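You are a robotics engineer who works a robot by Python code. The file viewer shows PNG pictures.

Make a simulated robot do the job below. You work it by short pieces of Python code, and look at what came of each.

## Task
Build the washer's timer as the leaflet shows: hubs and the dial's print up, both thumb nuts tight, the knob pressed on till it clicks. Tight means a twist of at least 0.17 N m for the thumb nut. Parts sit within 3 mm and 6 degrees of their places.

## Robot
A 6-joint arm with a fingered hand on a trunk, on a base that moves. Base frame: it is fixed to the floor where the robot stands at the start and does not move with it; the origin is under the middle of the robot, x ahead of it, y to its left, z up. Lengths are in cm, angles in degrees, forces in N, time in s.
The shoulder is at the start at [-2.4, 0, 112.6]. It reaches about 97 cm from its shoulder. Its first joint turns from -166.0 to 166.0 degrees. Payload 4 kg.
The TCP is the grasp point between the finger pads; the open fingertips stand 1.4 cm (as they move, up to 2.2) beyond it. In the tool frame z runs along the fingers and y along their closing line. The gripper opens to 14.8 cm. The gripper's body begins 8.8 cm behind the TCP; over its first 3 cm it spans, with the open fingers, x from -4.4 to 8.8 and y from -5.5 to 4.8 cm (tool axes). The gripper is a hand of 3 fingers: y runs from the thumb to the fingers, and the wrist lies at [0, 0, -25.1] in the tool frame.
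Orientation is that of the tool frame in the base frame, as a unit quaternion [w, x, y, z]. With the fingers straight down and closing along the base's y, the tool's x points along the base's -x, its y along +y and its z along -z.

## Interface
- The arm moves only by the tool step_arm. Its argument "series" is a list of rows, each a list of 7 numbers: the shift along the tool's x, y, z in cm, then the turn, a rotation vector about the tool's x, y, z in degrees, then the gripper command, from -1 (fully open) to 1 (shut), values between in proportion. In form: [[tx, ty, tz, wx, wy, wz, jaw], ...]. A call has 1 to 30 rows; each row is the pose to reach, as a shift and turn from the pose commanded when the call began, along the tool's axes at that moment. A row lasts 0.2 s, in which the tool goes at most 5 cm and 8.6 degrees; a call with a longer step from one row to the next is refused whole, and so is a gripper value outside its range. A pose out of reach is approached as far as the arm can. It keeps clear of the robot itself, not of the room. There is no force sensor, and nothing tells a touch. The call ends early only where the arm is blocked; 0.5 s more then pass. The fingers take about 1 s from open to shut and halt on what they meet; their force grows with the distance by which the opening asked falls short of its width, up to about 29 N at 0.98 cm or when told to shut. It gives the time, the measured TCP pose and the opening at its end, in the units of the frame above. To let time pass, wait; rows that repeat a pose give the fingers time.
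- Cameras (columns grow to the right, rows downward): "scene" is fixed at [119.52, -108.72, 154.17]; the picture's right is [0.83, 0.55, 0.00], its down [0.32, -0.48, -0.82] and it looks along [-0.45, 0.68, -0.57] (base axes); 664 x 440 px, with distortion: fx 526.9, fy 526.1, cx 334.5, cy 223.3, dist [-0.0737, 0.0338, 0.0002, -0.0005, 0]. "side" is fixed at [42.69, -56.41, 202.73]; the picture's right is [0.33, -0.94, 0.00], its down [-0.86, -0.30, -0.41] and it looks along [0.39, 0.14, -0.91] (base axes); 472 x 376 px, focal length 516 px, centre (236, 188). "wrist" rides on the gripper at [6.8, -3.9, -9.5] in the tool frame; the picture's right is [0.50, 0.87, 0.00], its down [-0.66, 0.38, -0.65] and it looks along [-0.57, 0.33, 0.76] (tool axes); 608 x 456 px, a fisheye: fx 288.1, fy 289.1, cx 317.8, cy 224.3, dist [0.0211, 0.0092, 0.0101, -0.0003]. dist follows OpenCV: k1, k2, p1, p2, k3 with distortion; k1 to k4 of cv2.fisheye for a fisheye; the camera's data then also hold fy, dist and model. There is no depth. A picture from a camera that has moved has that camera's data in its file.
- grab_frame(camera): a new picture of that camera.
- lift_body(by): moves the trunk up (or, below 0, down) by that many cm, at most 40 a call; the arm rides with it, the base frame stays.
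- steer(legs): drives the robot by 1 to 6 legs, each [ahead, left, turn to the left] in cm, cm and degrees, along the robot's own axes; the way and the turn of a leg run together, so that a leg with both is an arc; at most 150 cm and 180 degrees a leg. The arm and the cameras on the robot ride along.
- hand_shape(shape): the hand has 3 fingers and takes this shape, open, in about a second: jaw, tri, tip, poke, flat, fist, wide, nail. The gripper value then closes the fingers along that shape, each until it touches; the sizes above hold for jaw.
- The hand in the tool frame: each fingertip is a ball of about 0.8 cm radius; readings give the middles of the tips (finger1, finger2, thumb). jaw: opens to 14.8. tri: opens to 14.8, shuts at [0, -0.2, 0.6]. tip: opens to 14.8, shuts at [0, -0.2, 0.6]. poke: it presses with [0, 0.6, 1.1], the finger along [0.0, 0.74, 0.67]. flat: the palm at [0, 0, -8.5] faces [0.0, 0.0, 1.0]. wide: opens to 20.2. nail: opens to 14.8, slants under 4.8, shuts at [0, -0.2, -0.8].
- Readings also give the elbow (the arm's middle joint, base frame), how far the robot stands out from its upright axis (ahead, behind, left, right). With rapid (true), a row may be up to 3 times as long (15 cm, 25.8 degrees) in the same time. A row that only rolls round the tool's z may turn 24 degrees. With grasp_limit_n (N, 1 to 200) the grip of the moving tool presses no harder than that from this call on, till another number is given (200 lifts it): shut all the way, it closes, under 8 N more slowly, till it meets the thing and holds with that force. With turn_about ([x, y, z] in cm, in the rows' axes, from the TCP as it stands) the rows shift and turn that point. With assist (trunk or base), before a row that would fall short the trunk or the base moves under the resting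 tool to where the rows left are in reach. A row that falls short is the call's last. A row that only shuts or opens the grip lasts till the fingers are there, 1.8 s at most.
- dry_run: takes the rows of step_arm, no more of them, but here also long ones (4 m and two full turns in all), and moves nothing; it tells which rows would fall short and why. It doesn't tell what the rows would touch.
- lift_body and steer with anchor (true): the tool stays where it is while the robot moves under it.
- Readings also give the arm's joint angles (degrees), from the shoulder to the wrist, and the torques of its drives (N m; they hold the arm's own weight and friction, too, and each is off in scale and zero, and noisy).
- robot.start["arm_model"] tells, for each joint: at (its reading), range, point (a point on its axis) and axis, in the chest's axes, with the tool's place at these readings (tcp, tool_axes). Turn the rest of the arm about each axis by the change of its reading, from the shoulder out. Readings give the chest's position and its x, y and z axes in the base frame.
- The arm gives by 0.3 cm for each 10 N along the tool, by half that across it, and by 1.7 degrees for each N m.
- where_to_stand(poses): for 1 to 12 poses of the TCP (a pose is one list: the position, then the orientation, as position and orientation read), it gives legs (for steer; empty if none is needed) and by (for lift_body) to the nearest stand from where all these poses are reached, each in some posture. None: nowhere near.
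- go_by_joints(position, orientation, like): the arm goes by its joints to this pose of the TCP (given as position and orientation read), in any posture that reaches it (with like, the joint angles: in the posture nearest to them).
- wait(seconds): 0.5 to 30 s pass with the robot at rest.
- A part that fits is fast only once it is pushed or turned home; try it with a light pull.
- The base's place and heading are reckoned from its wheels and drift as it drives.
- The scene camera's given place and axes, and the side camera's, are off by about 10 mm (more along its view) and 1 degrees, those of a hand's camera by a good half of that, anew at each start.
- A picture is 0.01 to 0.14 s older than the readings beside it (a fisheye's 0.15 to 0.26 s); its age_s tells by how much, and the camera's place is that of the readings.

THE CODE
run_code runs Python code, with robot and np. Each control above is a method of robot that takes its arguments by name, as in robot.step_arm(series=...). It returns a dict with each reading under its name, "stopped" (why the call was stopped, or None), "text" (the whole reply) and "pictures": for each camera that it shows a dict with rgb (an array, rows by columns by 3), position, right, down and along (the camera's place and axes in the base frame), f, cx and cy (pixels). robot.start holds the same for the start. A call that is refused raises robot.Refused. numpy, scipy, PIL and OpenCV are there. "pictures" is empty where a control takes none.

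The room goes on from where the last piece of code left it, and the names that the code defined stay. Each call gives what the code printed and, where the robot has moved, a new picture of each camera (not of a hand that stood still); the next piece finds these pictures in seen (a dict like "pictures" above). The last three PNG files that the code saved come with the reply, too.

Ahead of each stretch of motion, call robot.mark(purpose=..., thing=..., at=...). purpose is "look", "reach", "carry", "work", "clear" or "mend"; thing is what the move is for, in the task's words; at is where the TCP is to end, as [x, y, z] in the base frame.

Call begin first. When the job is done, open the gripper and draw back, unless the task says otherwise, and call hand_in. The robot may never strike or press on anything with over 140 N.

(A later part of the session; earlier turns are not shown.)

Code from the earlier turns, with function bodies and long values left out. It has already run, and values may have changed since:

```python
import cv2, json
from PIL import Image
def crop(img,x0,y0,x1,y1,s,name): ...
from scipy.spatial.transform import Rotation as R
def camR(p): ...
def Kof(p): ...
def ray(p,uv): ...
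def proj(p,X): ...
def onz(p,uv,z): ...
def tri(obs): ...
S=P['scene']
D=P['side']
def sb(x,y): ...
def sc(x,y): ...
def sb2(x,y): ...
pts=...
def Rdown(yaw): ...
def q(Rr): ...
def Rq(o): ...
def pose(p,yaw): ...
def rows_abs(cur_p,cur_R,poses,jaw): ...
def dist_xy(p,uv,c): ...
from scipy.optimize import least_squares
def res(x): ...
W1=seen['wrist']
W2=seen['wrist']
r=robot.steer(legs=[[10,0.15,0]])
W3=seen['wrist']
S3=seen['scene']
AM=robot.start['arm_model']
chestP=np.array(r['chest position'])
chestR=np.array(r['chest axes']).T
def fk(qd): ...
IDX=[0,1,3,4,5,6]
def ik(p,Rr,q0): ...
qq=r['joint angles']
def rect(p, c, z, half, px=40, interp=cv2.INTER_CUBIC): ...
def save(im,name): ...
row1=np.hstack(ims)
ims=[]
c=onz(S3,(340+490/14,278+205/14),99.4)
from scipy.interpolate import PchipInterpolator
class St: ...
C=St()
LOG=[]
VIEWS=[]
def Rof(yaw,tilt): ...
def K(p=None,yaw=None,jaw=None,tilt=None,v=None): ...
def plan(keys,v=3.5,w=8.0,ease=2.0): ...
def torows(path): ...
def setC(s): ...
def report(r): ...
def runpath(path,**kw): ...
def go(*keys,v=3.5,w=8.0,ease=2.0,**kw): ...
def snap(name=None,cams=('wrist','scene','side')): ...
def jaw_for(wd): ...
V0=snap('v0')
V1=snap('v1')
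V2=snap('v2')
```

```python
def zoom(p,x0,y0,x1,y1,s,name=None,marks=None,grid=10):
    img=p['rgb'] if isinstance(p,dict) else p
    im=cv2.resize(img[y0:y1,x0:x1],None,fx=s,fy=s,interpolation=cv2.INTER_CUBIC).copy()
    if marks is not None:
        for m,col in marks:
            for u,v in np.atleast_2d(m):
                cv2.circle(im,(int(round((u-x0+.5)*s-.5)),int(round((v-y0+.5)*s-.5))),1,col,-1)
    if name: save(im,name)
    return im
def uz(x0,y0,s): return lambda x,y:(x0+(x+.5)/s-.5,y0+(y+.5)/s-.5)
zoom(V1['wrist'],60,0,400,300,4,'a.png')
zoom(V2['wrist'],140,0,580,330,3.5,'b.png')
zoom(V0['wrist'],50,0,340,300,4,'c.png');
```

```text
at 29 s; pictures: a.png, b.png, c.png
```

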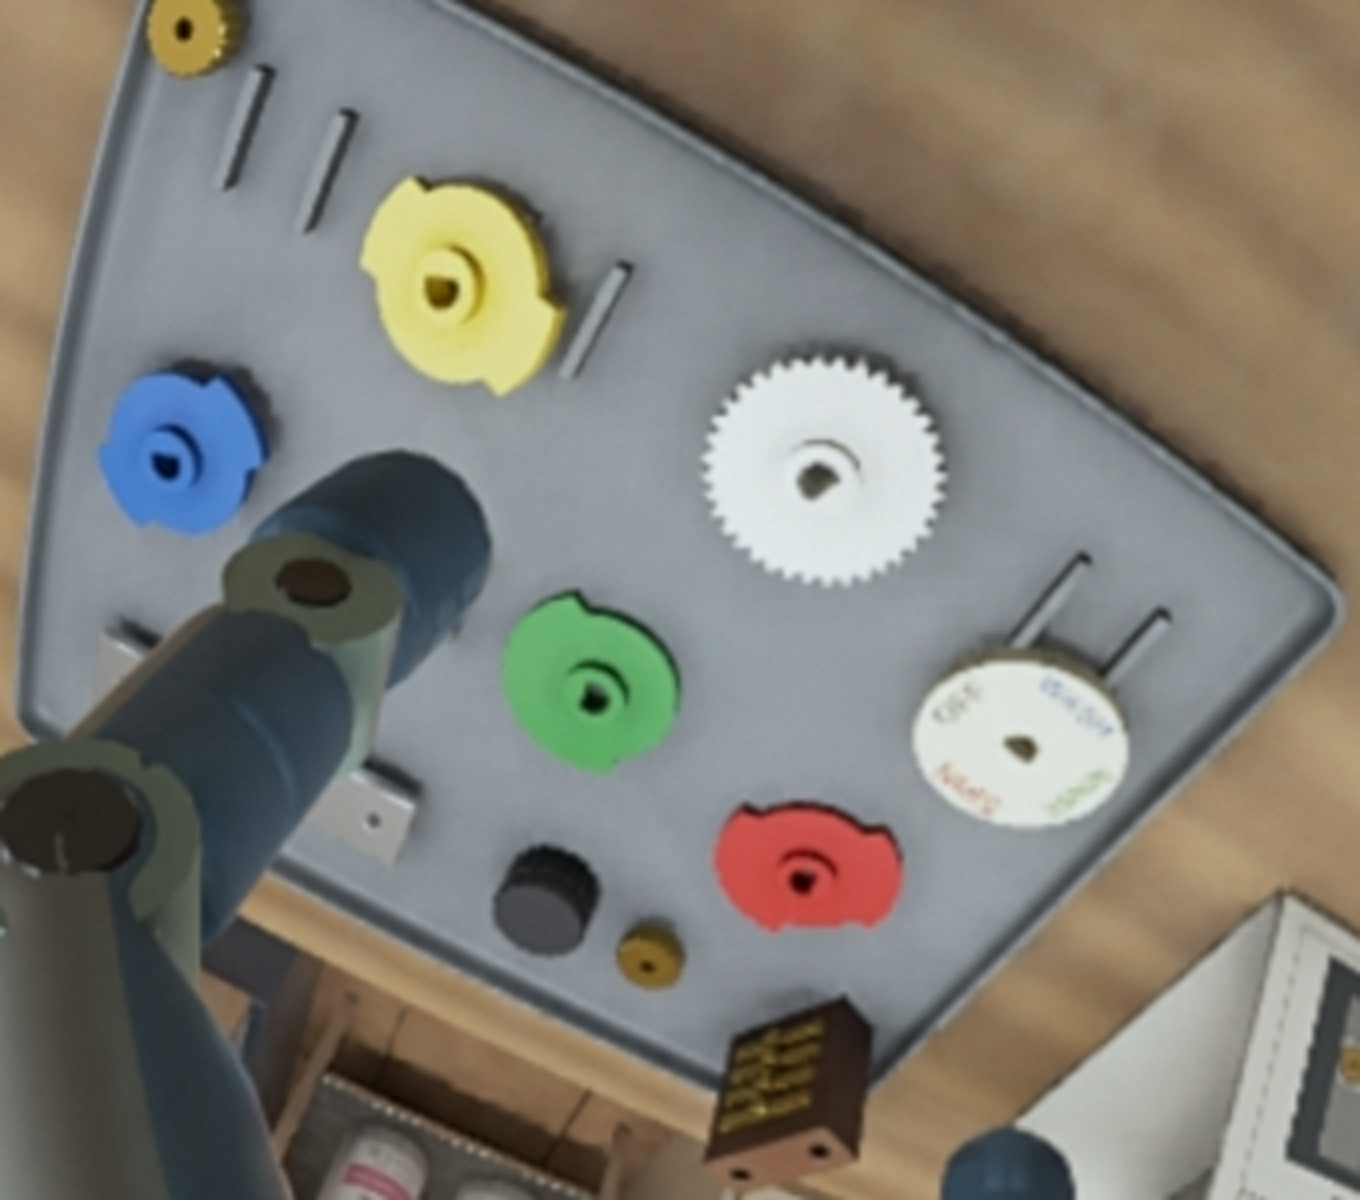

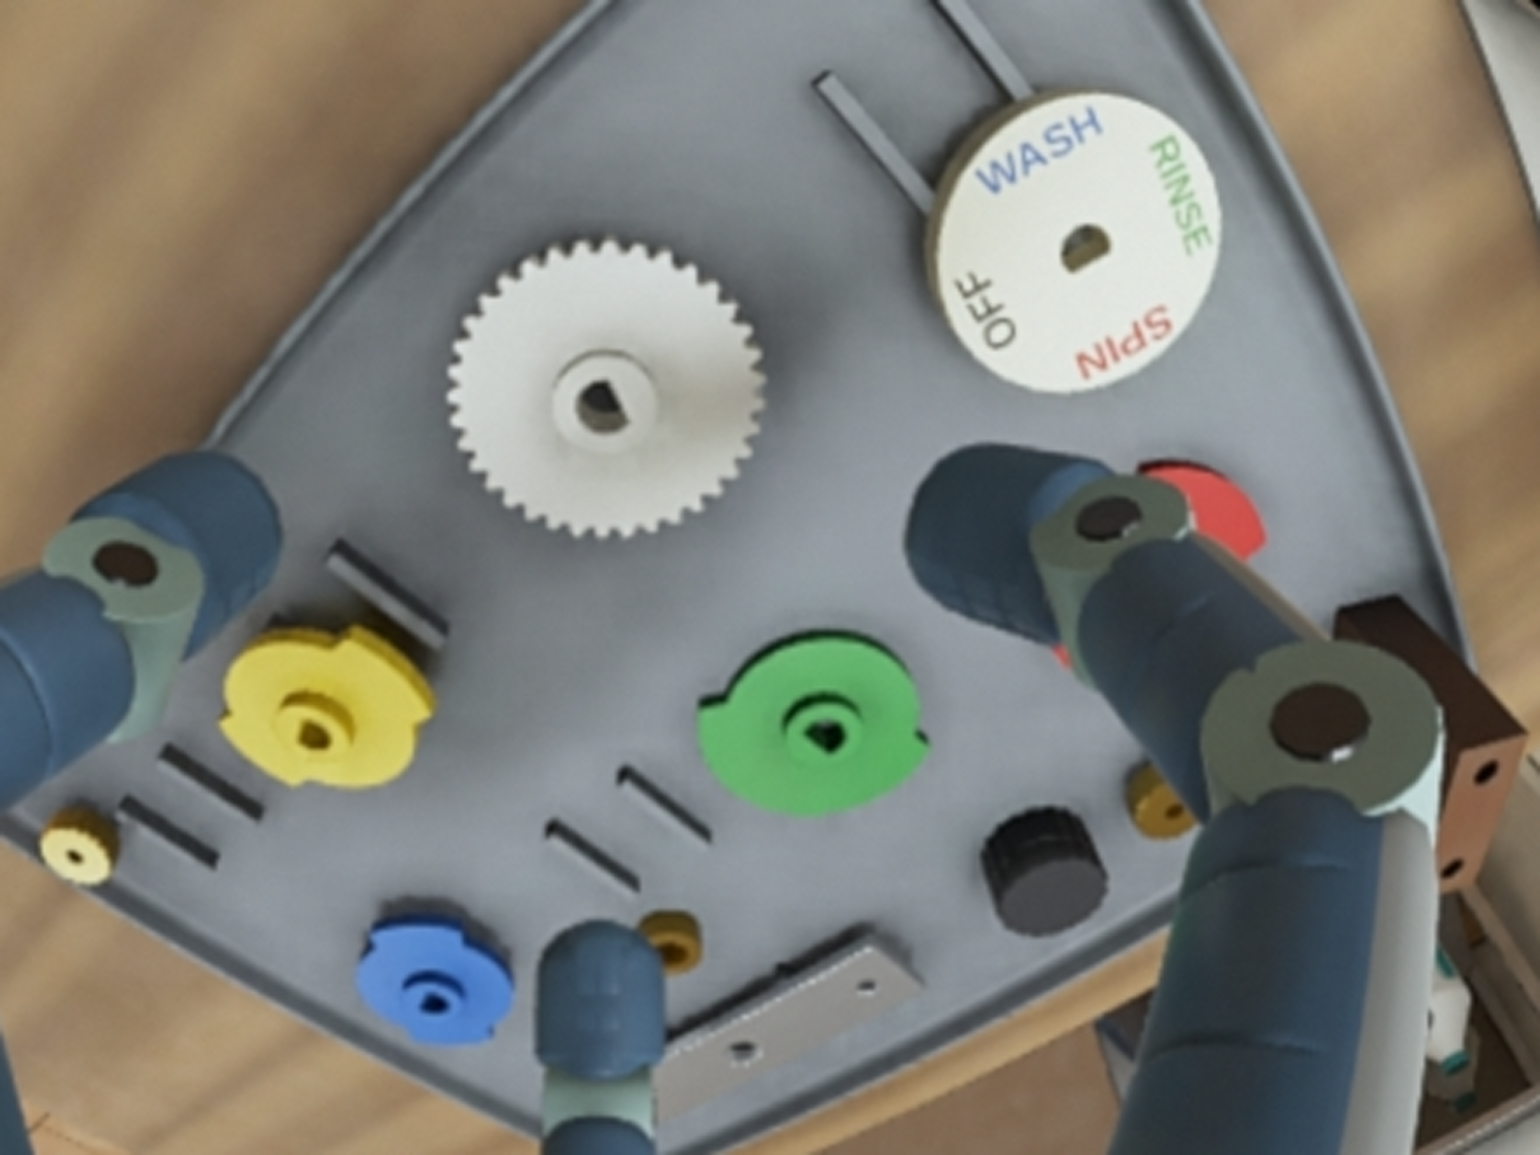

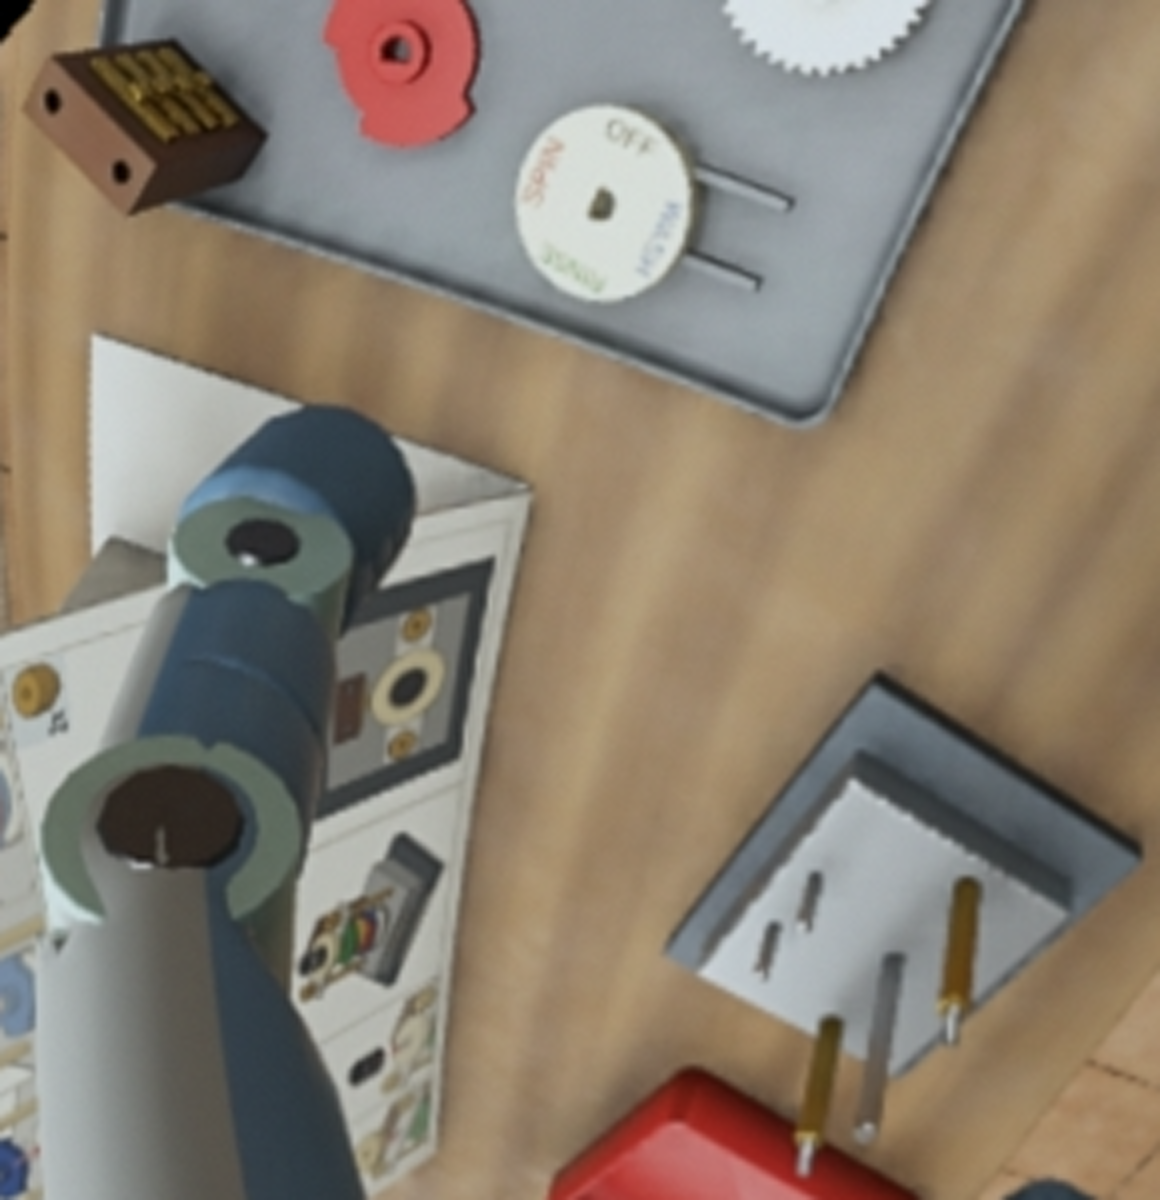

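```python
# nominal wrist mount from the picture data
def mount_from(V):
    r=V['r'];Rt=Rq(r['orientation']);p=V['wrist']
    return Rt.inv().apply(p['position']-np.array(r['position'])), Rt.inv().as_matrix()@camR(p).T
for V in VIEWS: print(mount_from(V)[0].round(2),R.from_matrix(mount_from(V)[1]).as_rotvec(degrees=True).round(2))
M0p=np.mean([mount_from(V)[0] for V in VIEWS],0); M0R=R.from_matrix([mount_from(V)[1] for V in VIEWS]).mean()
def mkcam(base,pos,Rc):
    d=dict(base);m=Rc.as_matrix();d['position']=np.array(pos);d['right']=m[:,0];d['down']=m[:,1];d['along']=m[:,2];return d
def toolpose(V):
    p=V['wrist'];Rc=R.from_matrix(camR(p).T);Rt=Rc*M0R.inv();return np.array(V['r']['position']),Rt
def wcam(V,ext,dv=np.zeros(6),tp=None):
    p,Rt=tp or toolpose(V);p=p+dv[:3];Rt=R.from_rotvec(dv[3:],degrees=True)*Rt
    return mkcam(V['wrist'],p+Rt.apply(M0p+ext[:3]),Rt*R.from_rotvec(ext[3:],degrees=True)*M0R)
def fcam(p,e): return mkcam(p,p['position']+e[:3],R.from_rotvec(e[3:],degrees=True)*R.from_matrix(camR(p).T))
u1=uz(60,0,4);u2=uz(140,0,3.5);u0=uz(50,0,4)
O={1:{k:u1(*v) for k,v in dict(nut1=(184,30),yellow=(441,290),blue=(166,464),white=(818,480),green=(593,698),red=(802,880),dial=(1021,747),nut2=(647,966),knob=(539,918),br2=(373,820),swA=(739,1173),swB=(819,1152),rib1=(1080,560),rib2=(1160,616),leaf=(1285,890)).items()},
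2:{k:u2(*v) for k,v in dict(nut1=(74,856),yellow=(313,735),blue=(434,1003),white=(602,406),green=(825,737),dial=(1085,248),nut2=(1174,811),knob=(1053,901),br2=(867,987),br_c=(743,1051),swA=(1452,869),swB=(1486,772),rib1=(829,82)).items()},
0:{k:u0(*v) for k,v in dict(swA=(52,101),swB=(121,172),red=(398,50),dial=(601,204),rib1=(787,207),rib2=(756,287),leaf=(531,487),shaft_top=(866,1133),pL_top=(951,1038),pR_top=(804,1168),c4=(854,777),c3=(1070,912),c1=(697,973),f3=(1140,862),f1=(667,950)).items()},'S':{},'D':{}}
pa={'blue':((535,154),(315,414)),'yellow':((632,257),(540,264)),'green':((383,294),(657,533)),'red':((243,365),(840,651)),'white':((541,362),(790,317)),'dial':((370,446),(971,470)),'spacer':((408,198),(425,557)),'nut1':((762,189),(353,147)),'nut2':((162,292),(713,791)),'knob':((215,243),(612,748)),'br_c':((335,154),(331,672)),'br1':((384,112),(213,636)),'br2':((282,196),(454,709))}
for k,(a,b) in pa.items(): O['S'][k]=sc(*a);O['D'][k]=sb(*b)
for k,(a,b) in pts.items(): O['S'][k]=sc(*a);O['D'][k]=sb2(*b)
O['D']['swA']=sb(817,877);O['D']['swB']=sb(884,808)
names=sorted({k for o in O.values() for k in o})
def cams_of(x): 
    cs={i:wcam(VIEWS[i],x[:6],x[18+6*i:24+6*i]) for i in range(3)};cs['S']=fcam(S,x[6:12]);cs['D']=fcam(D,x[12:18]);return cs
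x0=np.zeros(36);cs=cams_of(x0)
X0=np.array([tri([(cs[c],O[c][k]) for c in O if k in O[c]])[0] for k in names])
def res(x,verbose=False):
    cs=cams_of(x);X=x[36:].reshape(-1,3);out=[]
    for c in O:
        ks=list(O[c]);e=proj(cs[c],X[[names.index(k) for k in ks]])-np.array([O[c][k] for k in ks]);out.append(e.ravel()/0.4)
        if verbose: print(c,{k:v.round(1).tolist() for k,v in zip(ks,e) if np.abs(v).max()>.5})
    out+= [x[:3]/.4,x[3:6]/.5,x[6:9]/1,x[9:12]/.8,x[12:15]/1,x[15:18]/.8,(x[18:36].reshape(3,6)/np.array([.07]*3+[.15]*3)).ravel()]
    return np.concatenate(out)
s=least_squares(res,np.r_[x0,X0.ravel()],loss='soft_l1');res(s.x,True)
cov=np.linalg.inv(s.jac.T@s.jac);sd=np.sqrt(np.diag(cov))
print('ext',s.x[:6].round(2),sd[:6].round(2));print(s.x[6:18].round(2));print(s.x[18:36].reshape(3,6).round(2))
EXT=s.x[:6].copy();ES=s.x[6:12].copy();ED=s.x[12:18].copy()
PT=dict(zip(names,s.x[36:].reshape(-1,3)))
for k in names: print(k,PT[k].round(2))
print(sd[36:].reshape(-1,3)[names.index('white')])
```

```text
[ 6.59 -3.73 -9.51] [-36.93 -21.46  57.48]
[ 6.78 -3.63 -9.6 ] [-36.78 -21.4   57.24]
[ 6.92 -3.95 -9.33] [-37.11 -21.38  57.37]
1 {'knob': [-0.4, 0.5], 'rib1': [0.6, -0.0]}
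2 {'knob': [-0.0, -0.7]}
0 {'dial': [0.1, 0.5], 'rib1': [-0.5, -0.3], 'rib2': [-0.1, -0.5]}
S {}
D {'pL_top': [-0.2, -0.6], 'c2': [0.2, 0.5], 'c3': [-0.8, -0.2], 'f3': [0.2, 0.5]}
ext [ 0.07  0.43 -0.13 -0.03 -0.51  1.5 ] [0.12 0.11 0.4  0.16 0.18 0.65]
[ 2.86 -0.33 -0.08  0.1   0.09  0.9   3.87 -0.97 -1.13 -0.14 -0.06  0.26]
[[-0.08  0.02 -0.   -0.03 -0.   -0.34]
 [ 0.06 -0.31  0.05 -0.01  0.02  0.51]
 [-0.    0.08 -0.04 -0.01 -0.02 -0.06]]
blue [ 68.23 -12.25  90.42]
br1 [ 59.54 -12.38  90.02]
br2 [ 60.03 -21.77  89.94]
br_c [ 59.77 -17.03  89.87]
c1 [ 87.1  -61.71  91.89]
c2 [ 96.49 -63.18  92.  ]
c3 [ 98.54 -51.47  91.74]
c4 [ 89.17 -49.73  91.75]
dial [ 74.5  -36.1   89.98]
f1 [ 85.63 -63.67  89.58]
f2 [ 97.6  -65.81  89.81]
f3 [100.51 -49.49  89.71]
green [ 68.47 -25.96  89.8 ]
knob [ 60.58 -27.91  90.7 ]
leaf [ 74.88 -46.36  88.66]
nut1 [78.65 -8.63 90.06]
nut2 [ 60.46 -31.81  90.06]
pL_bot [ 94.68 -52.04  91.87]
pL_sh [ 94.53 -51.95  97.7 ]
pL_top [ 94.57 -51.97  99.35]
pR_bot [ 93.01 -61.39  91.88]
pR_sh [ 92.87 -61.25  97.77]
pR_top [ 92.94 -61.29  99.33]
pin1 [ 89.56 -54.29  94.65]
pin1b [ 89.65 -54.4   91.93]
pin2 [ 89.01 -57.42  94.68]
pin2b [ 89.08 -57.52  91.97]
red [ 66.64 -34.04  89.77]
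rib1 [ 79.33 -34.2   88.84]
rib2 [ 79.59 -36.62  89.34]
shaft_bot [ 93.77 -56.73  91.9 ]
shaft_top [ 93.72 -56.59 100.44]
spacer [ 64.81 -18.27  89.72]
swA [ 58.4  -37.35  94.5 ]
swB [ 61.31 -38.64  94.52]
white [ 77.7  -27.56  90.56]
yellow [ 76.51 -17.61  90.32]
[0.10136605 0.113432   0.47614946]
at 29 s; pictures: none, as the robot has not moved
```

```python
def toolcam(V,ext): return mkcam(V['wrist'],M0p+ext[:3],R.from_rotvec(ext[3:],degrees=True)*M0R)
def sphere_sil(p,c,rad,n=48):
    d=c-p['position'];L=np.linalg.norm(d);d=d/L;a=np.cross(d,p['down']);a/=np.linalg.norm(a);b=np.cross(d,a)
    t=np.linspace(0,2*np.pi,n,endpoint=False)
    return c-d*rad*rad/L+rad*np.sqrt(1-(rad/L)**2)*(np.outer(np.cos(t),a)+np.outer(np.sin(t),b))
rowsI=[]
for V in VIEWS:
    tc=toolcam(V,EXT);ims=[]
    for f in V['r']['fingertips']:
        uv=proj(tc,f);x0,y0=int(uv[0])-40,int(uv[1])-40
        ims.append(zoom(V['wrist'],x0,y0,x0+80,y0+80,5,marks=[(proj(tc,sphere_sil(tc,np.array(f),.8)),(255,0,0)),(proj(tc,sphere_sil(tc,np.array(f),1.0)),(255,255,0)),(uv,(255,0,0))]))
    rowsI.append(np.hstack(ims))
save(np.vstack(rowsI),'a.png')
rowsI=[]
for V in VIEWS:
    tc=fcam(V['scene'],ES);ims=[]
    for f in V['r']['fingertips']:
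        f=V['p']+V['R'].apply(f)
        uv=proj(tc,f);x0,y0=int(uv[0])-16,int(uv[1])-16
        ims.append(zoom(V['scene'],x0,y0,x0+32,y0+32,12,marks=[(proj(tc,sphere_sil(tc,np.array(f),.8)),(255,0,0)),(uv,(255,0,0))]))
    rowsI.append(np.hstack(ims))
save(np.vstack(rowsI),'b.png')
```

```text
at 29 s; pictures: a.png, b.png
```

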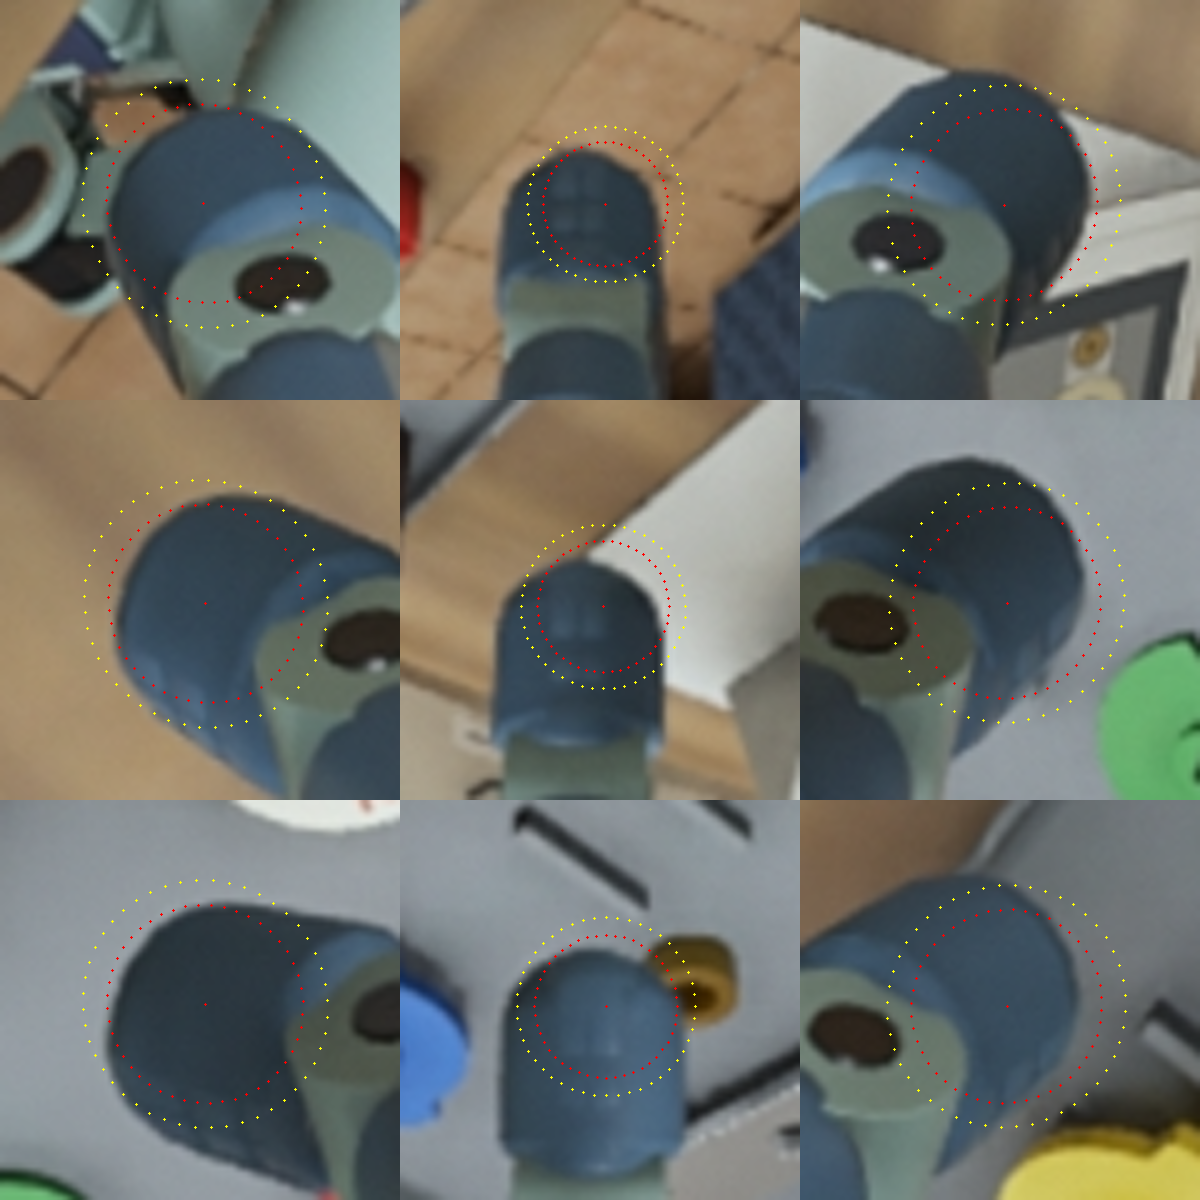

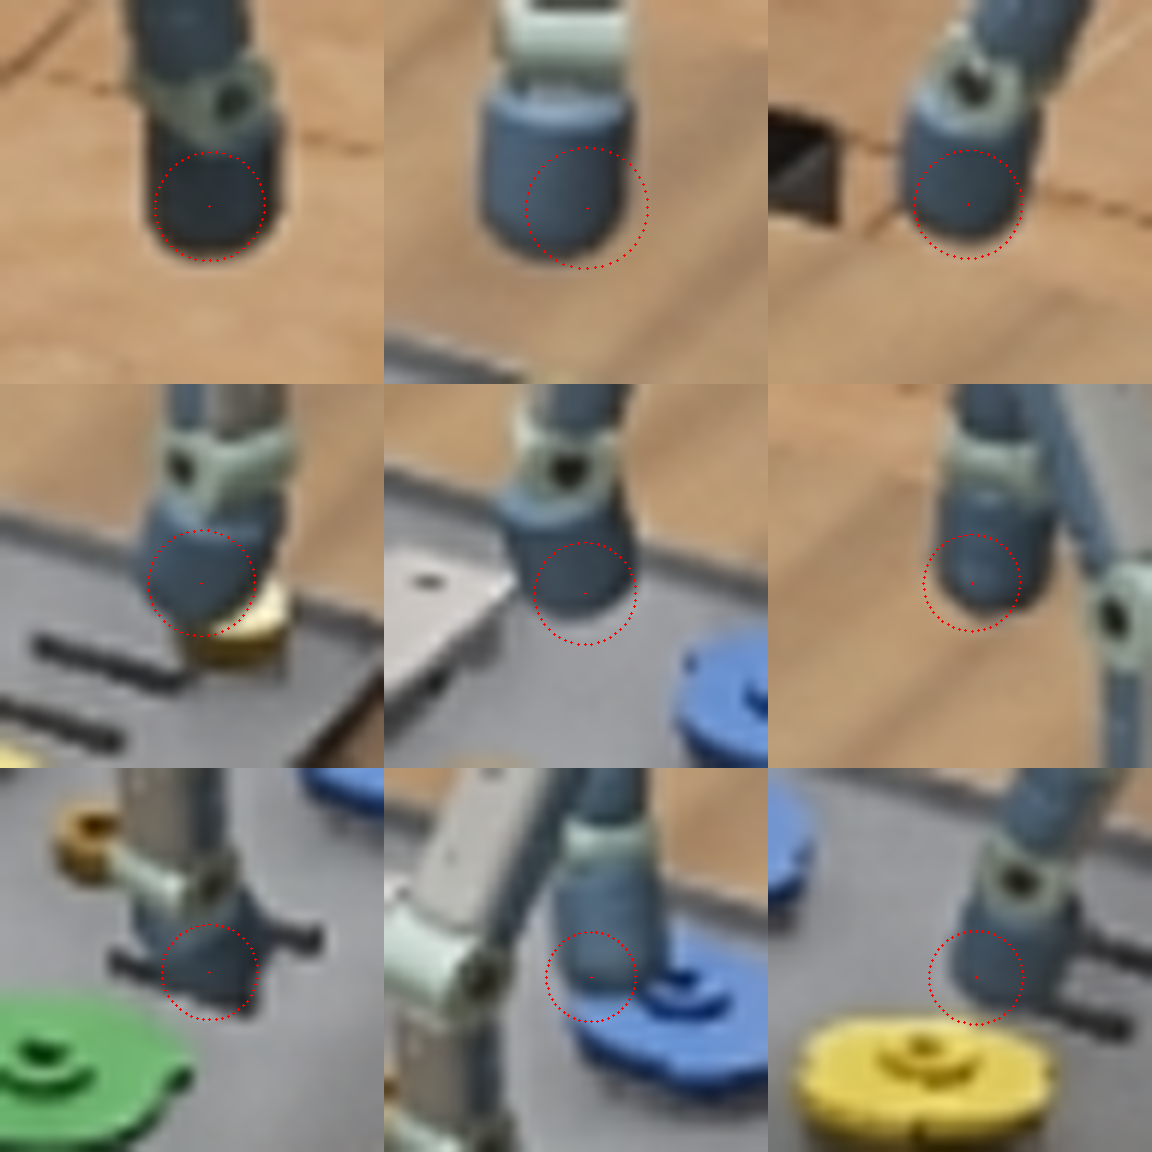

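```python
tipW={0:[(225,220),(180,226),(175,187)],1:[(232,210),(181,240),(170,172)],2:[(224,220),(193,238),(162,190)]}
tipS={0:[(214,190),(170,192),(199,178)],1:[(200,190),(188,175),(225,172)],2:[None,(218,172),(237,185)]}
TW={};TS={}
for i,V in enumerate(VIEWS):
    tc=toolcam(V,EXT);sc_=fcam(S,ES)
    for j,f in enumerate(V['r']['fingertips']):
        uv=proj(tc,f);TW[i,j]=uz(int(uv[0])-40,int(uv[1])-40,5)(*tipW[i][j])
        if tipS[i][j]:
            uv=proj(sc_,V['p']+V['R'].apply(f));TS[i,j]=uz(int(uv[0])-16,int(uv[1])-16,12)(*tipS[i][j])
M0p_old=M0p.copy()
def toolpose(V):
    p=V['wrist'];Rc=R.from_matrix(camR(p).T);Rt=Rc*M0R.inv()
    Rt=R.concatenate([Rt,Rq(V['r']['orientation'])]).mean()
    return .5*(np.array(V['r']['position'])+p['position']-Rt.apply(M0p)),Rt
M0p=np.array([6.79,-3.92,-9.5])
def tipc(V,j,o):
    f=np.array(V['r']['fingertips'][j]);u=np.r_[f[:2]/np.linalg.norm(f[:2]),0]
    op=(np.linalg.norm(f[:2])-5)/3.2
    return f+u*(o[0]+o[2]*op)+np.array([0,0,o[1]+o[3]*op])
def res2(x,verbose=False):
    o=x[-4:];out=[res(x[:-4],verbose),o/.1];cs=cams_of(x)
    for (i,j),uv in TW.items():
        e=proj(toolcam(VIEWS[i],x[:6]),tipc(VIEWS[i],j,o))-uv;out.append(e/1.2)
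        if verbose: print('w',i,j,e.round(1))
    for (i,j),uv in TS.items():
        p,Rt=toolpose(VIEWS[i]);dv=x[18+6*i:24+6*i]
        e=proj(cs['S'],p+dv[:3]+(R.from_rotvec(dv[3:],degrees=True)*Rt).apply(tipc(VIEWS[i],j,o)))-uv;out.append(e/.6)
        if verbose: print('s',i,j,e.round(1))
    return np.concatenate(out)
s2=least_squares(res2,np.r_[s.x,0,0,0,0],loss='soft_l1');res2(s2.x,True)
cov=np.linalg.inv(s2.jac.T@s2.jac);sd=np.sqrt(np.diag(cov))
print('ext',s2.x[:6].round(2),sd[:6].round(2));print(s2.x[6:18].round(2));print(s2.x[18:36].reshape(3,6).round(2),s2.x[-4:].round(2))
EXT=s2.x[:6].copy();ES=s2.x[6:12].copy();ED=s2.x[12:18].copy()
PT=dict(zip(names,s2.x[36:-4].reshape(-1,3)))
for k in names: print(k,PT[k].round(2))
print(sd[36:-4].reshape(-1,3)[names.index('white')])
for i,V in enumerate(VIEWS): V['dv']=s2.x[18+6*i:24+6*i]; print((toolpose(V)[0]+V['dv'][:3]-V['p']).round(2))
c2=wcam(V2,EXT,V2['dv']);c1=wcam(V1,EXT,V1['dv'])
save(np.hstack([rect(c2,PT['white'],PT['white'][2],3.5,100),rect(c1,PT['white'],PT['white'][2],3.5,100)]),'a.png')
```

```text
1 {'knob': [-0.3, 0.5], 'rib1': [0.6, -0.0]}
2 {'knob': [-0.1, -0.7]}
0 {'dial': [0.0, 0.5], 'rib1': [-0.5, -0.3], 'rib2': [-0.1, -0.5]}
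S {}
D {'pL_top': [-0.2, -0.7], 'c2': [0.2, 0.5], 'c3': [-0.8, -0.2], 'f3': [0.2, 0.6]}
w 0 0 [0.1 0. ]
w 0 1 [ 0.5 -0.2]
w 0 2 [-1.  -0.2]
w 1 0 [-0.4  1.4]
w 1 1 [ 0.2 -1.8]
w 1 2 [-0.2  3.2]
w 2 0 [ 1.5 -1.3]
w 2 1 [-1.4 -0.4]
w 2 2 [0.5 1.1]
s 0 0 [0.2 0.4]
s 0 1 [ 0.2 -0.1]
s 0 2 [-0.6  0.1]
s 1 0 [ 0.4 -1.2]
s 1 1 [0.2 0.4]
s 1 2 [-1.1  0. ]
s 2 1 [0.8 0.5]
s 2 2 [-0.2  0.2]
ext [-0.04  0.54  0.08  0.08 -0.28  0.19] [0.07 0.05 0.13 0.14 0.15 0.18]
[ 4.83 -0.21 -0.16  0.14  0.09  2.07  4.09 -2.17 -0.81 -0.05 -0.13  1.44]
[[-0.08  0.05  0.02 -0.02 -0.03 -0.61]
 [ 0.05 -0.13  0.01 -0.03  0.05  0.4 ]
 [ 0.    0.03 -0.03  0.02 -0.   -0.12]] [ 0.23 -0.01 -0.06  0.05]
blue [ 67.79 -12.45  89.9 ]
br1 [ 59.04 -12.77  89.51]
br2 [ 59.72 -22.23  89.42]
br_c [ 59.37 -17.46  89.34]
c1 [ 87.83 -61.91  91.36]
c2 [ 97.32 -63.21  91.48]
c3 [ 99.15 -51.37  91.24]
c4 [ 89.68 -49.82  91.25]
dial [ 74.61 -36.39  89.49]
f1 [ 86.39 -63.91  89.02]
f2 [ 98.5  -65.83  89.28]
f3 [101.09 -49.33  89.19]
green [ 68.32 -26.27  89.3 ]
knob [ 60.41 -28.41  90.19]
leaf [ 75.25 -46.65  88.26]
nut1 [78.22 -8.56 89.56]
nut2 [ 60.37 -32.35  89.55]
pL_bot [ 95.28 -52.02  91.37]
pL_sh [ 95.12 -51.94  97.23]
pL_top [ 95.16 -51.97  98.91]
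pR_bot [ 93.79 -61.48  91.37]
pR_sh [ 93.64 -61.34  97.3 ]
pR_top [ 93.71 -61.37  98.86]
pin1 [ 90.16 -54.4   94.16]
pin1b [ 90.25 -54.5   91.42]
pin2 [ 89.67 -57.56  94.19]
pin2b [ 89.74 -57.66  91.45]
red [ 66.63 -34.46  89.26]
rib1 [ 79.47 -34.36  88.41]
rib2 [ 79.78 -36.78  88.93]
shaft_bot [ 94.45 -56.77  91.39]
shaft_top [ 94.39 -56.64 100.  ]
spacer [ 64.47 -18.59  89.21]
swA [ 58.39 -37.98  94.04]
swB [ 61.36 -39.22  94.07]
white [ 77.65 -27.69  90.09]
yellow [ 76.25 -17.68  89.85]
[0.0750052  0.07665961 0.18591224]
[-0.02 -0.02 -0.05]
[ 0.01 -0.06  0.09]
[ 0.03  0.2  -0.09]
at 29 s; pictures: a.png
```

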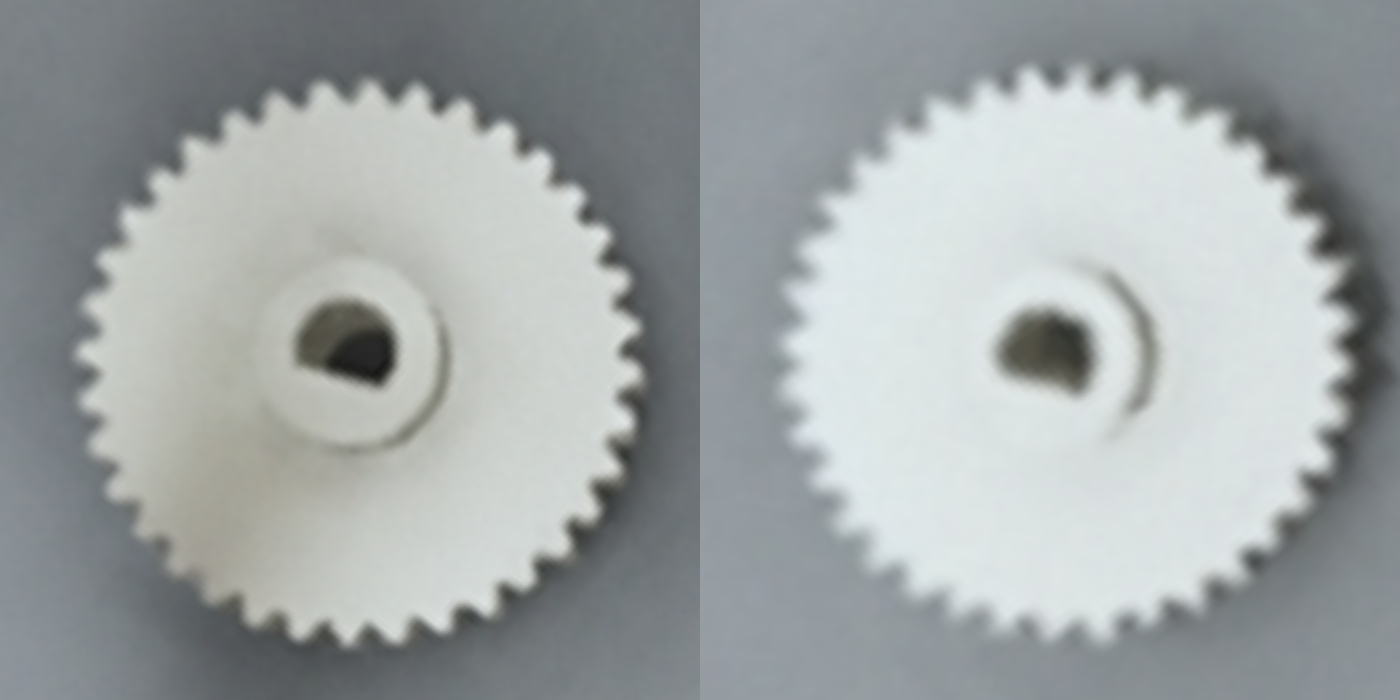

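```python
go(K([77.55,-27.8,93],-252,jaw_for(7.3)),K([77.6,-27.83,90.05],v=1.5),v=2.5)
V3=snap('wheel_pre')
print(C.last['fingertips'])
zoom(V3['wrist'],190,110,440,330,5,'a.png');
zoom(V3['scene'],330,180,430,260,10,'b.png');
```

```text
t 30.7 cmd [ 77.6  -27.83  90.05] -252.0 err [-0.04  0.09  0.04] [-0.09  0.07 -0.18] w 7.12 q [82.6, 38.6, 0.0, 99.7, 11.6, 41.2, -17.9] stopped None {}
[[3.9, 2.25, 0.61], [-3.87, 2.18, 0.56], [-0.06, -4.24, 0.63]]
at 31 s; pictures: scene, wrist, side, a.png, b.png
```

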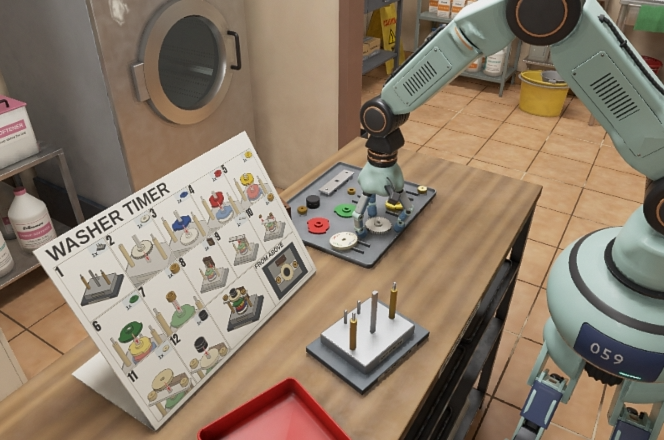

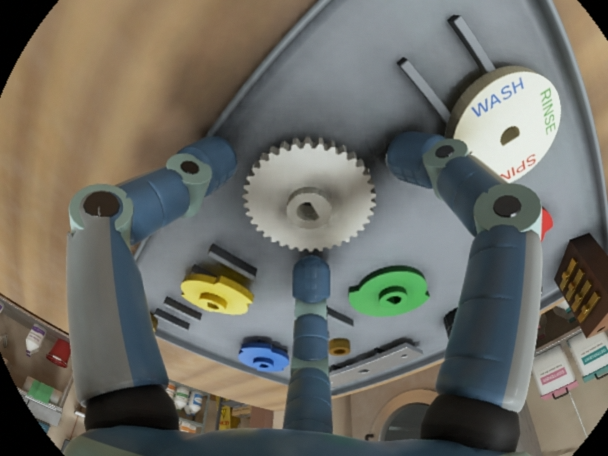

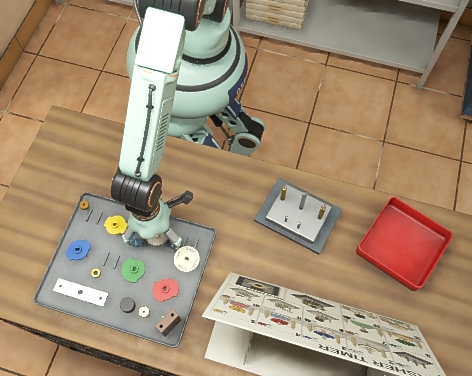

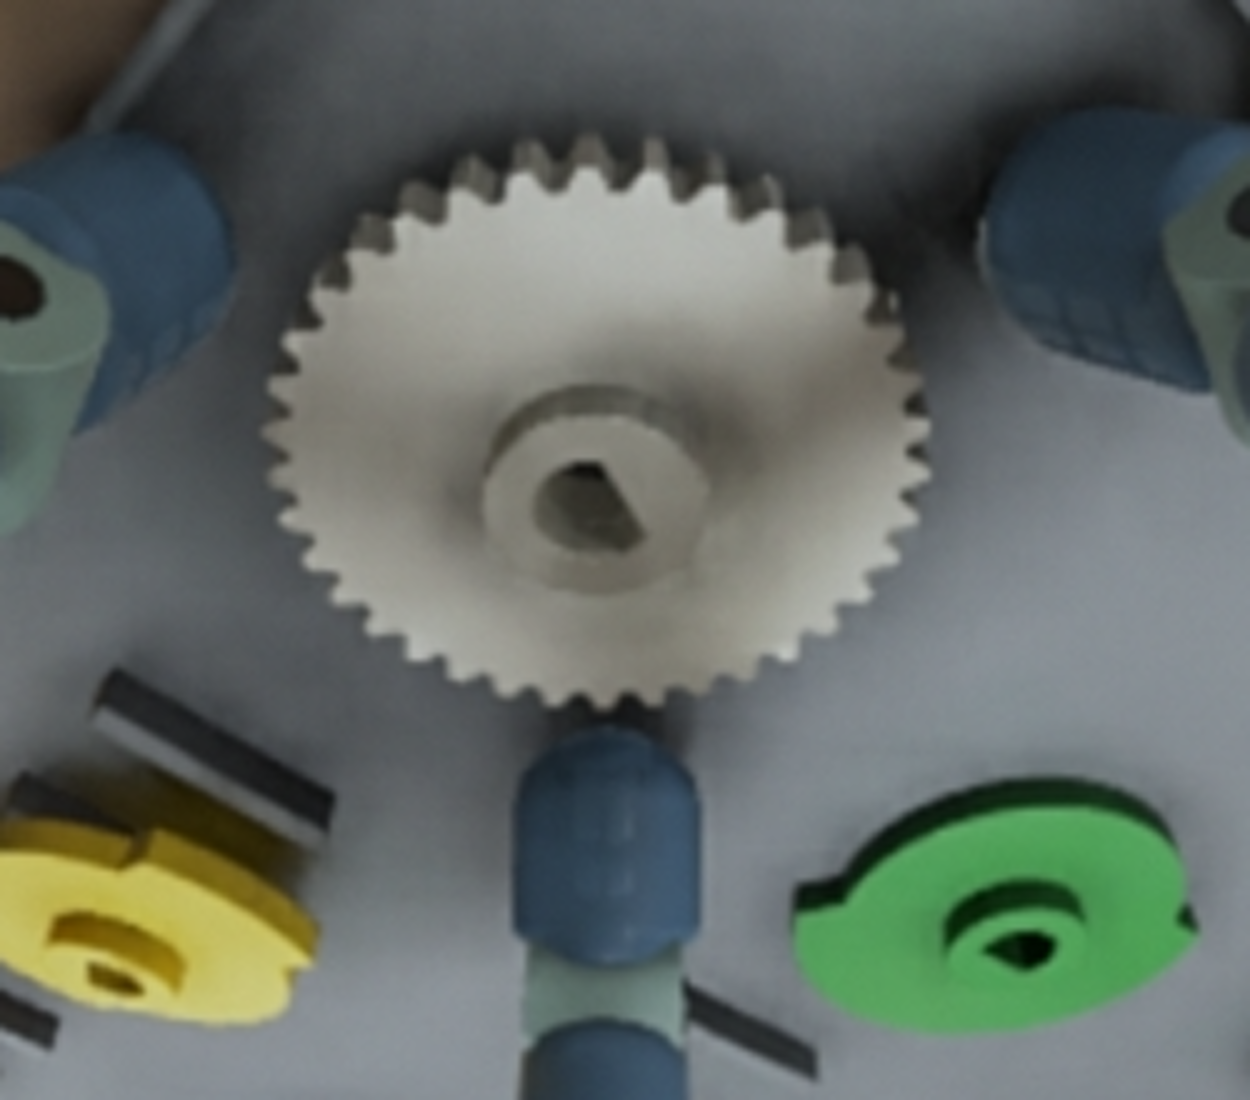

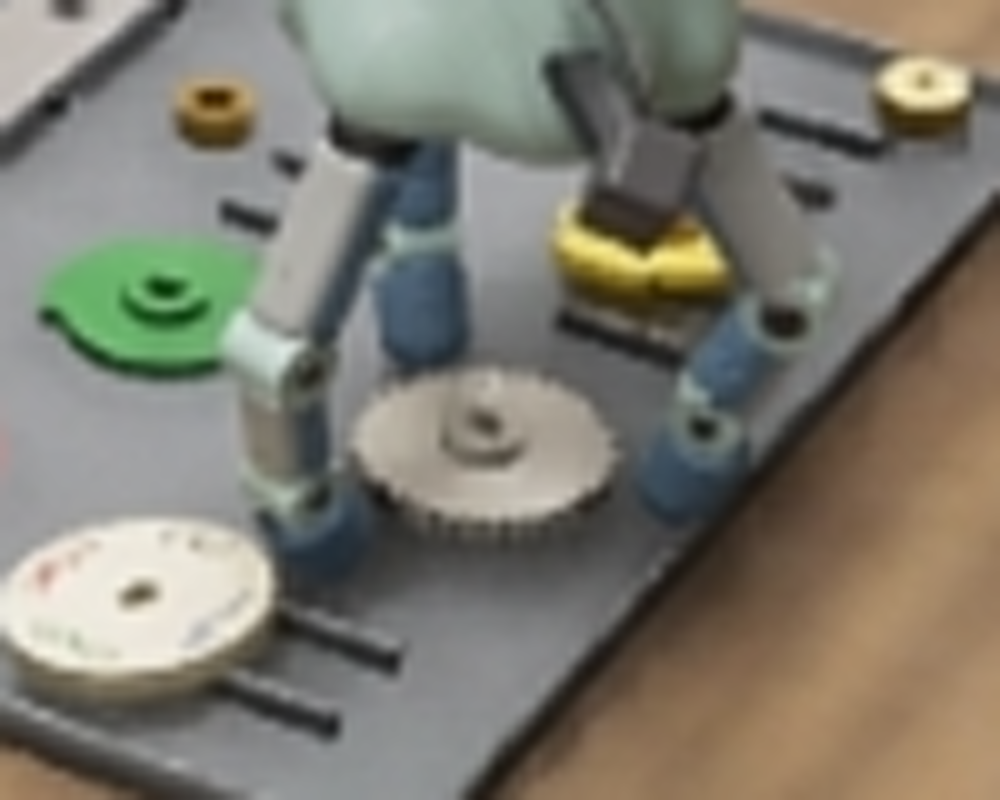

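```python
from scipy.ndimage import map_coordinates, gaussian_filter
def prep(p):
    if '_f' not in p: p['_f']=gaussian_filter(p['rgb'].astype(float),(0.5,0.5,0))
    return p['_f']
def find_edges(p,uv,nrm,k=3.0,thr=4.0,sign=None,wts=None):
    f=prep(p);ts=np.arange(-k-1,k+1.01,.25)
    xy=uv[:,None,:]+ts[None,:,None]*nrm[:,None,:]
    v=np.stack([map_coordinates(f[...,c],[xy[...,1],xy[...,0]],order=3,mode='nearest',prefilter=False) for c in range(3)],-1)
    g=(v[:,4:]-v[:,:-4]);tm=ts[2:-2]
    if wts is not None: m=np.maximum(g@np.array(wts,float),0)
    elif sign: m=np.maximum(sign*g.mean(-1),0)
    else: m=np.linalg.norm(g,axis=-1)/np.sqrt(3)
    w=np.exp(-.5*(tm/(k*1.0))**2)
    pk=np.zeros_like(m,bool);pk[:,1:-1]=(m[:,1:-1]>=m[:,:-2])&(m[:,1:-1]>m[:,2:])
    sc=np.where(pk,m*w,0);j=np.clip(sc.argmax(1),1,len(tm)-2);i=np.arange(len(uv))
    a,b,c=m[i,j-1],m[i,j],m[i,j+1];off=np.clip(.5*(a-c)/np.minimum(a-2*b+c,-1e-9),-1,1)
    t=tm[j]+off*.25;H,Wd=f.shape[:2]
    ok=(sc.max(1)>0)&(b>thr)&(uv[:,0]>3)&(uv[:,1]>3)&(uv[:,0]<Wd-4)&(uv[:,1]<H-4)
    return uv+t[:,None]*nrm,ok,b
def pn(cam,X,T):
    uv=np.atleast_2d(proj(cam,X));d=np.atleast_2d(proj(cam,X+1e-3*T))-uv;d/=np.linalg.norm(d,axis=1,keepdims=True)
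    return uv,np.c_[-d[:,1],d[:,0]]
def circ(c,rad,a0=0,a1=360,n=40,Rm=np.eye(3)):
    t=np.radians(a0+(np.arange(n)+.5)/n*(a1-a0))
    return np.array(c)+rad*np.c_[np.cos(t),np.sin(t),0*t]@Rm.T, np.c_[-np.sin(t),np.cos(t),0*t]@Rm.T
def seg(a,b,n=10,m=.08):
    a=np.array(a,float);b=np.array(b,float);t=np.linspace(m,1-m,n)
    return a+t[:,None]*(b-a),np.tile((b-a)/np.linalg.norm(b-a),(n,1))
def dshape(c,rad,fl,az,n=30,Rm=np.eye(3)):
    h=np.degrees(np.arccos(np.clip(fl/rad,-1,1)));u=lambda a:Rm@np.array([np.cos(np.radians(a)),np.sin(np.radians(a)),0])
    return [circ(c,rad,az+h+10,az+360-h-10,n,Rm),seg(np.array(c)+rad*u(az-h),np.array(c)+rad*u(az+h),n//2,.17)]
def edgefit(model,x0,prior=None,ks=(3,2,1.2),sig=.3,thr=3,free=None):
    # model(x) -> list of (cam, X, T, opts)
    x=np.array(x0,float);free=list(range(len(x))) if free is None else list(free)
    for k in ks:
        E=[]
        for cam,X,T,o in model(x):
            uv,n=pn(cam,X,T);e,ok,b=find_edges(cam,uv,n,k,o.get('thr',thr),o.get('sign'),o.get('wts'))
            if o.get('vis') is not None: ok&=o['vis'](cam,X,uv)
            E.append((e,n,ok,o.get('w',1)))
        def f(z):
            xx=x.copy();xx[free]=z
            out=[(((np.atleast_2d(proj(cam,X))-e)*n).sum(1)*w/sig)[ok] for (cam,X,T,o),(e,n,ok,w) in zip(model(xx),E)]
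            if prior: out.append(prior(xx))
            return np.concatenate(out)
        s=least_squares(f,x[free],loss='cauchy' if k<2.5 else 'soft_l1',x_scale='jac');x[free]=s.x
    try: sd=np.sqrt(np.diag(np.linalg.inv(s.jac.T@s.jac)))
    except Exception: sd=None
    return x,dict(E=E,sd=sd,rms=np.median(abs(s.fun))*sig,n=len(s.fun),M=model(x))
def marks_of(info,rgb):
    out=[]
    for (cam,X,T,o),(e,n,ok,w) in zip(info['M'],info['E']):
        if cam['rgb'] is rgb: out+=[(np.atleast_2d(proj(cam,X)),(255,0,0)),(e[ok],(0,255,0))]
    return out
# hand-levelled frame: origin TCP, axes of the base at the commanded yaw (z up)
def handcam(V,ext=None):
    ext=EXT if ext is None else ext
    return wcam(V,ext,tp=(np.zeros(3),Rdown(0)))
# teeth tips of the wheel from rectified outline
def outline(cam,c,z,r0,r1,n=360,sign=-1,wts=None):
    t=np.radians(np.arange(n)*360/n);rs=np.arange(r0,r1,.01)
    X=np.array([c[0],c[1],z])+np.stack([np.outer(np.cos(t),rs),np.outer(np.sin(t),rs),np.zeros((n,len(rs)))],-1)
    uv=proj(cam,X.reshape(-1,3));f=prep(cam)@np.array(wts if wts is not None else [1/3]*3)
    v=map_coordinates(f,[uv[:,1],uv[:,0]],order=1).reshape(n,-1);g=sign*np.gradient(gaussian_filter(v,(0,3)),axis=1)
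    return np.degrees(t),rs[g.argmax(1)],g.max(1)
def gearfit(cam,c,z):
    c=np.array(c[:2],float)
    for it in range(3):
        t,rr,g=outline(cam,c,z,2.3,3.2,720);tr=np.radians(t)
        A=np.c_[np.ones(720),np.cos(tr),np.sin(tr),np.cos(36*tr),np.sin(36*tr),np.cos(2*tr),np.sin(2*tr)]
        b=least_squares(lambda b:(A@b-rr)/.03,[2.7,0,0,0,0,0,0],loss='cauchy').x;c+=b[1:3]
    return c.round(3),b[0].round(3),np.hypot(b[3],b[4]).round(3),round(np.degrees(np.arctan2(b[4],b[3]))/36,2),b[5:].round(3)
for z in [89.6,89.7]: print('V2',z,gearfit(c2,PT['white'],z),'V1',gearfit(c1,PT['white'],z))
h3=handcam(V3)
for z in [-.2,-.35,-.5]: print('V3 hand',z,gearfit(h3,[0,0],z))
save(rect(h3,[0,0],0,3.5,120),'a.png')
```

```text
V2 89.6 (array([ 77.632, -27.702]), np.float64(2.8), np.float64(0.108), np.float64(-2.36), array([-0.005,  0.002])) V1 (array([ 77.624, -27.765]), np.float64(2.809), np.float64(0.083), np.float64(-2.5), array([0.012, 0.01 ]))
V2 89.7 (array([ 77.656, -27.727]), np.float64(2.784), np.float64(0.108), np.float64(-2.35), array([-0.005,  0.002])) V1 (array([ 77.664, -27.756]), np.float64(2.798), np.float64(0.083), np.float64(-2.51), array([0.011, 0.011]))
V3 hand -0.2 (array([-0.223, -0.137]), np.float64(2.712), np.float64(0.113), np.float64(0.22), array([ 0.005, -0.002]))
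V3 hand -0.35 (array([-0.122, -0.086]), np.float64(2.755), np.float64(0.115), np.float64(0.22), array([ 0.006, -0.002]))
V3 hand -0.5 (array([-0.02 , -0.035]), np.float64(2.797), np.float64(0.117), np.float64(0.21), array([ 0.006, -0.002]))
at 31 s; pictures: a.png
```

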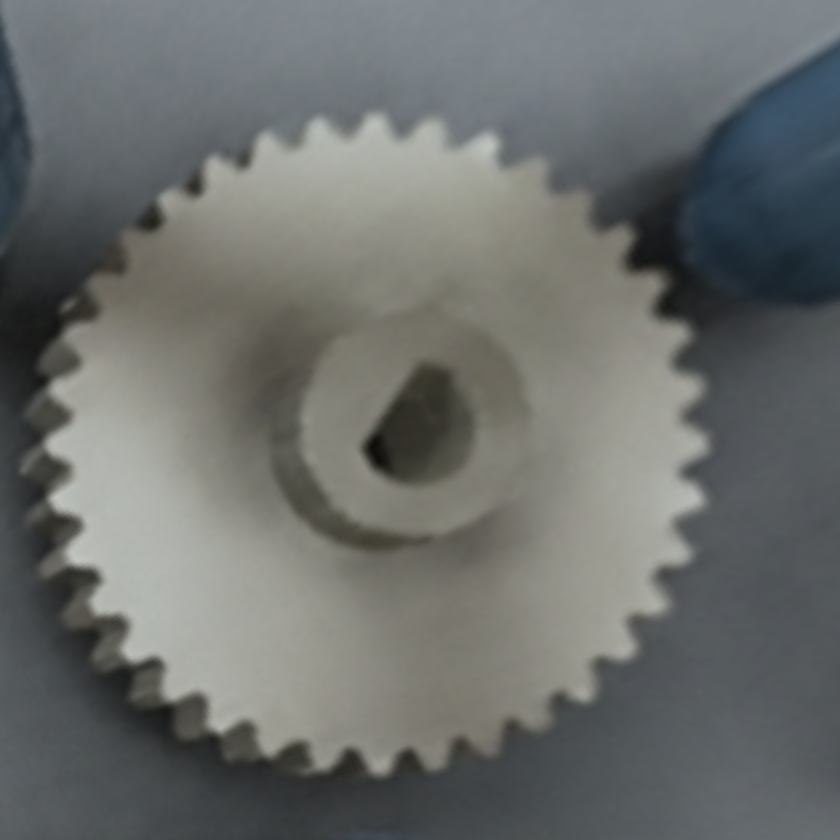

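```python
def grip(jaw,lim=None,n=1):
    kw={} if lim is None else dict(grasp_limit_n=lim)
    r=robot.step_arm(series=[[0,0,0,0,0,0,float(jaw)]]*n,**kw);C.jaw=float(jaw);C.last=r;report(r);print(r['fingertips']);return r
grip(1,12)
V4=snap('wheel_closed')
h4=handcam(V4)
for z in [-.35,-.5]: print('V4 hand',z,gearfit(h4,[0,0],z))
zoom(V4['wrist'],190,110,440,330,5,'a.png');
```

```text
t 32.1 cmd [ 77.6  -27.83  90.05] -252.0 err [0.14 0.04 0.07] [-0.12  0.23 -0.18] w 5.18 q [82.6, 38.7, 0.0, 99.9, 11.7, 40.8, -17.9] stopped None {}
[[2.82, 1.59, 0.51], [-2.9, 1.72, 0.49], [0.06, -3.24, 0.55]]
V4 hand -0.35 (array([0.066, 0.163]), np.float64(2.816), np.float64(0.118), np.float64(-2.07), array([ 0.006, -0.006]))
V4 hand -0.5 (array([0.17 , 0.218]), np.float64(2.858), np.float64(0.119), np.float64(-2.08), array([ 0.005, -0.006]))
at 32 s; pictures: scene, wrist, side, a.png
```

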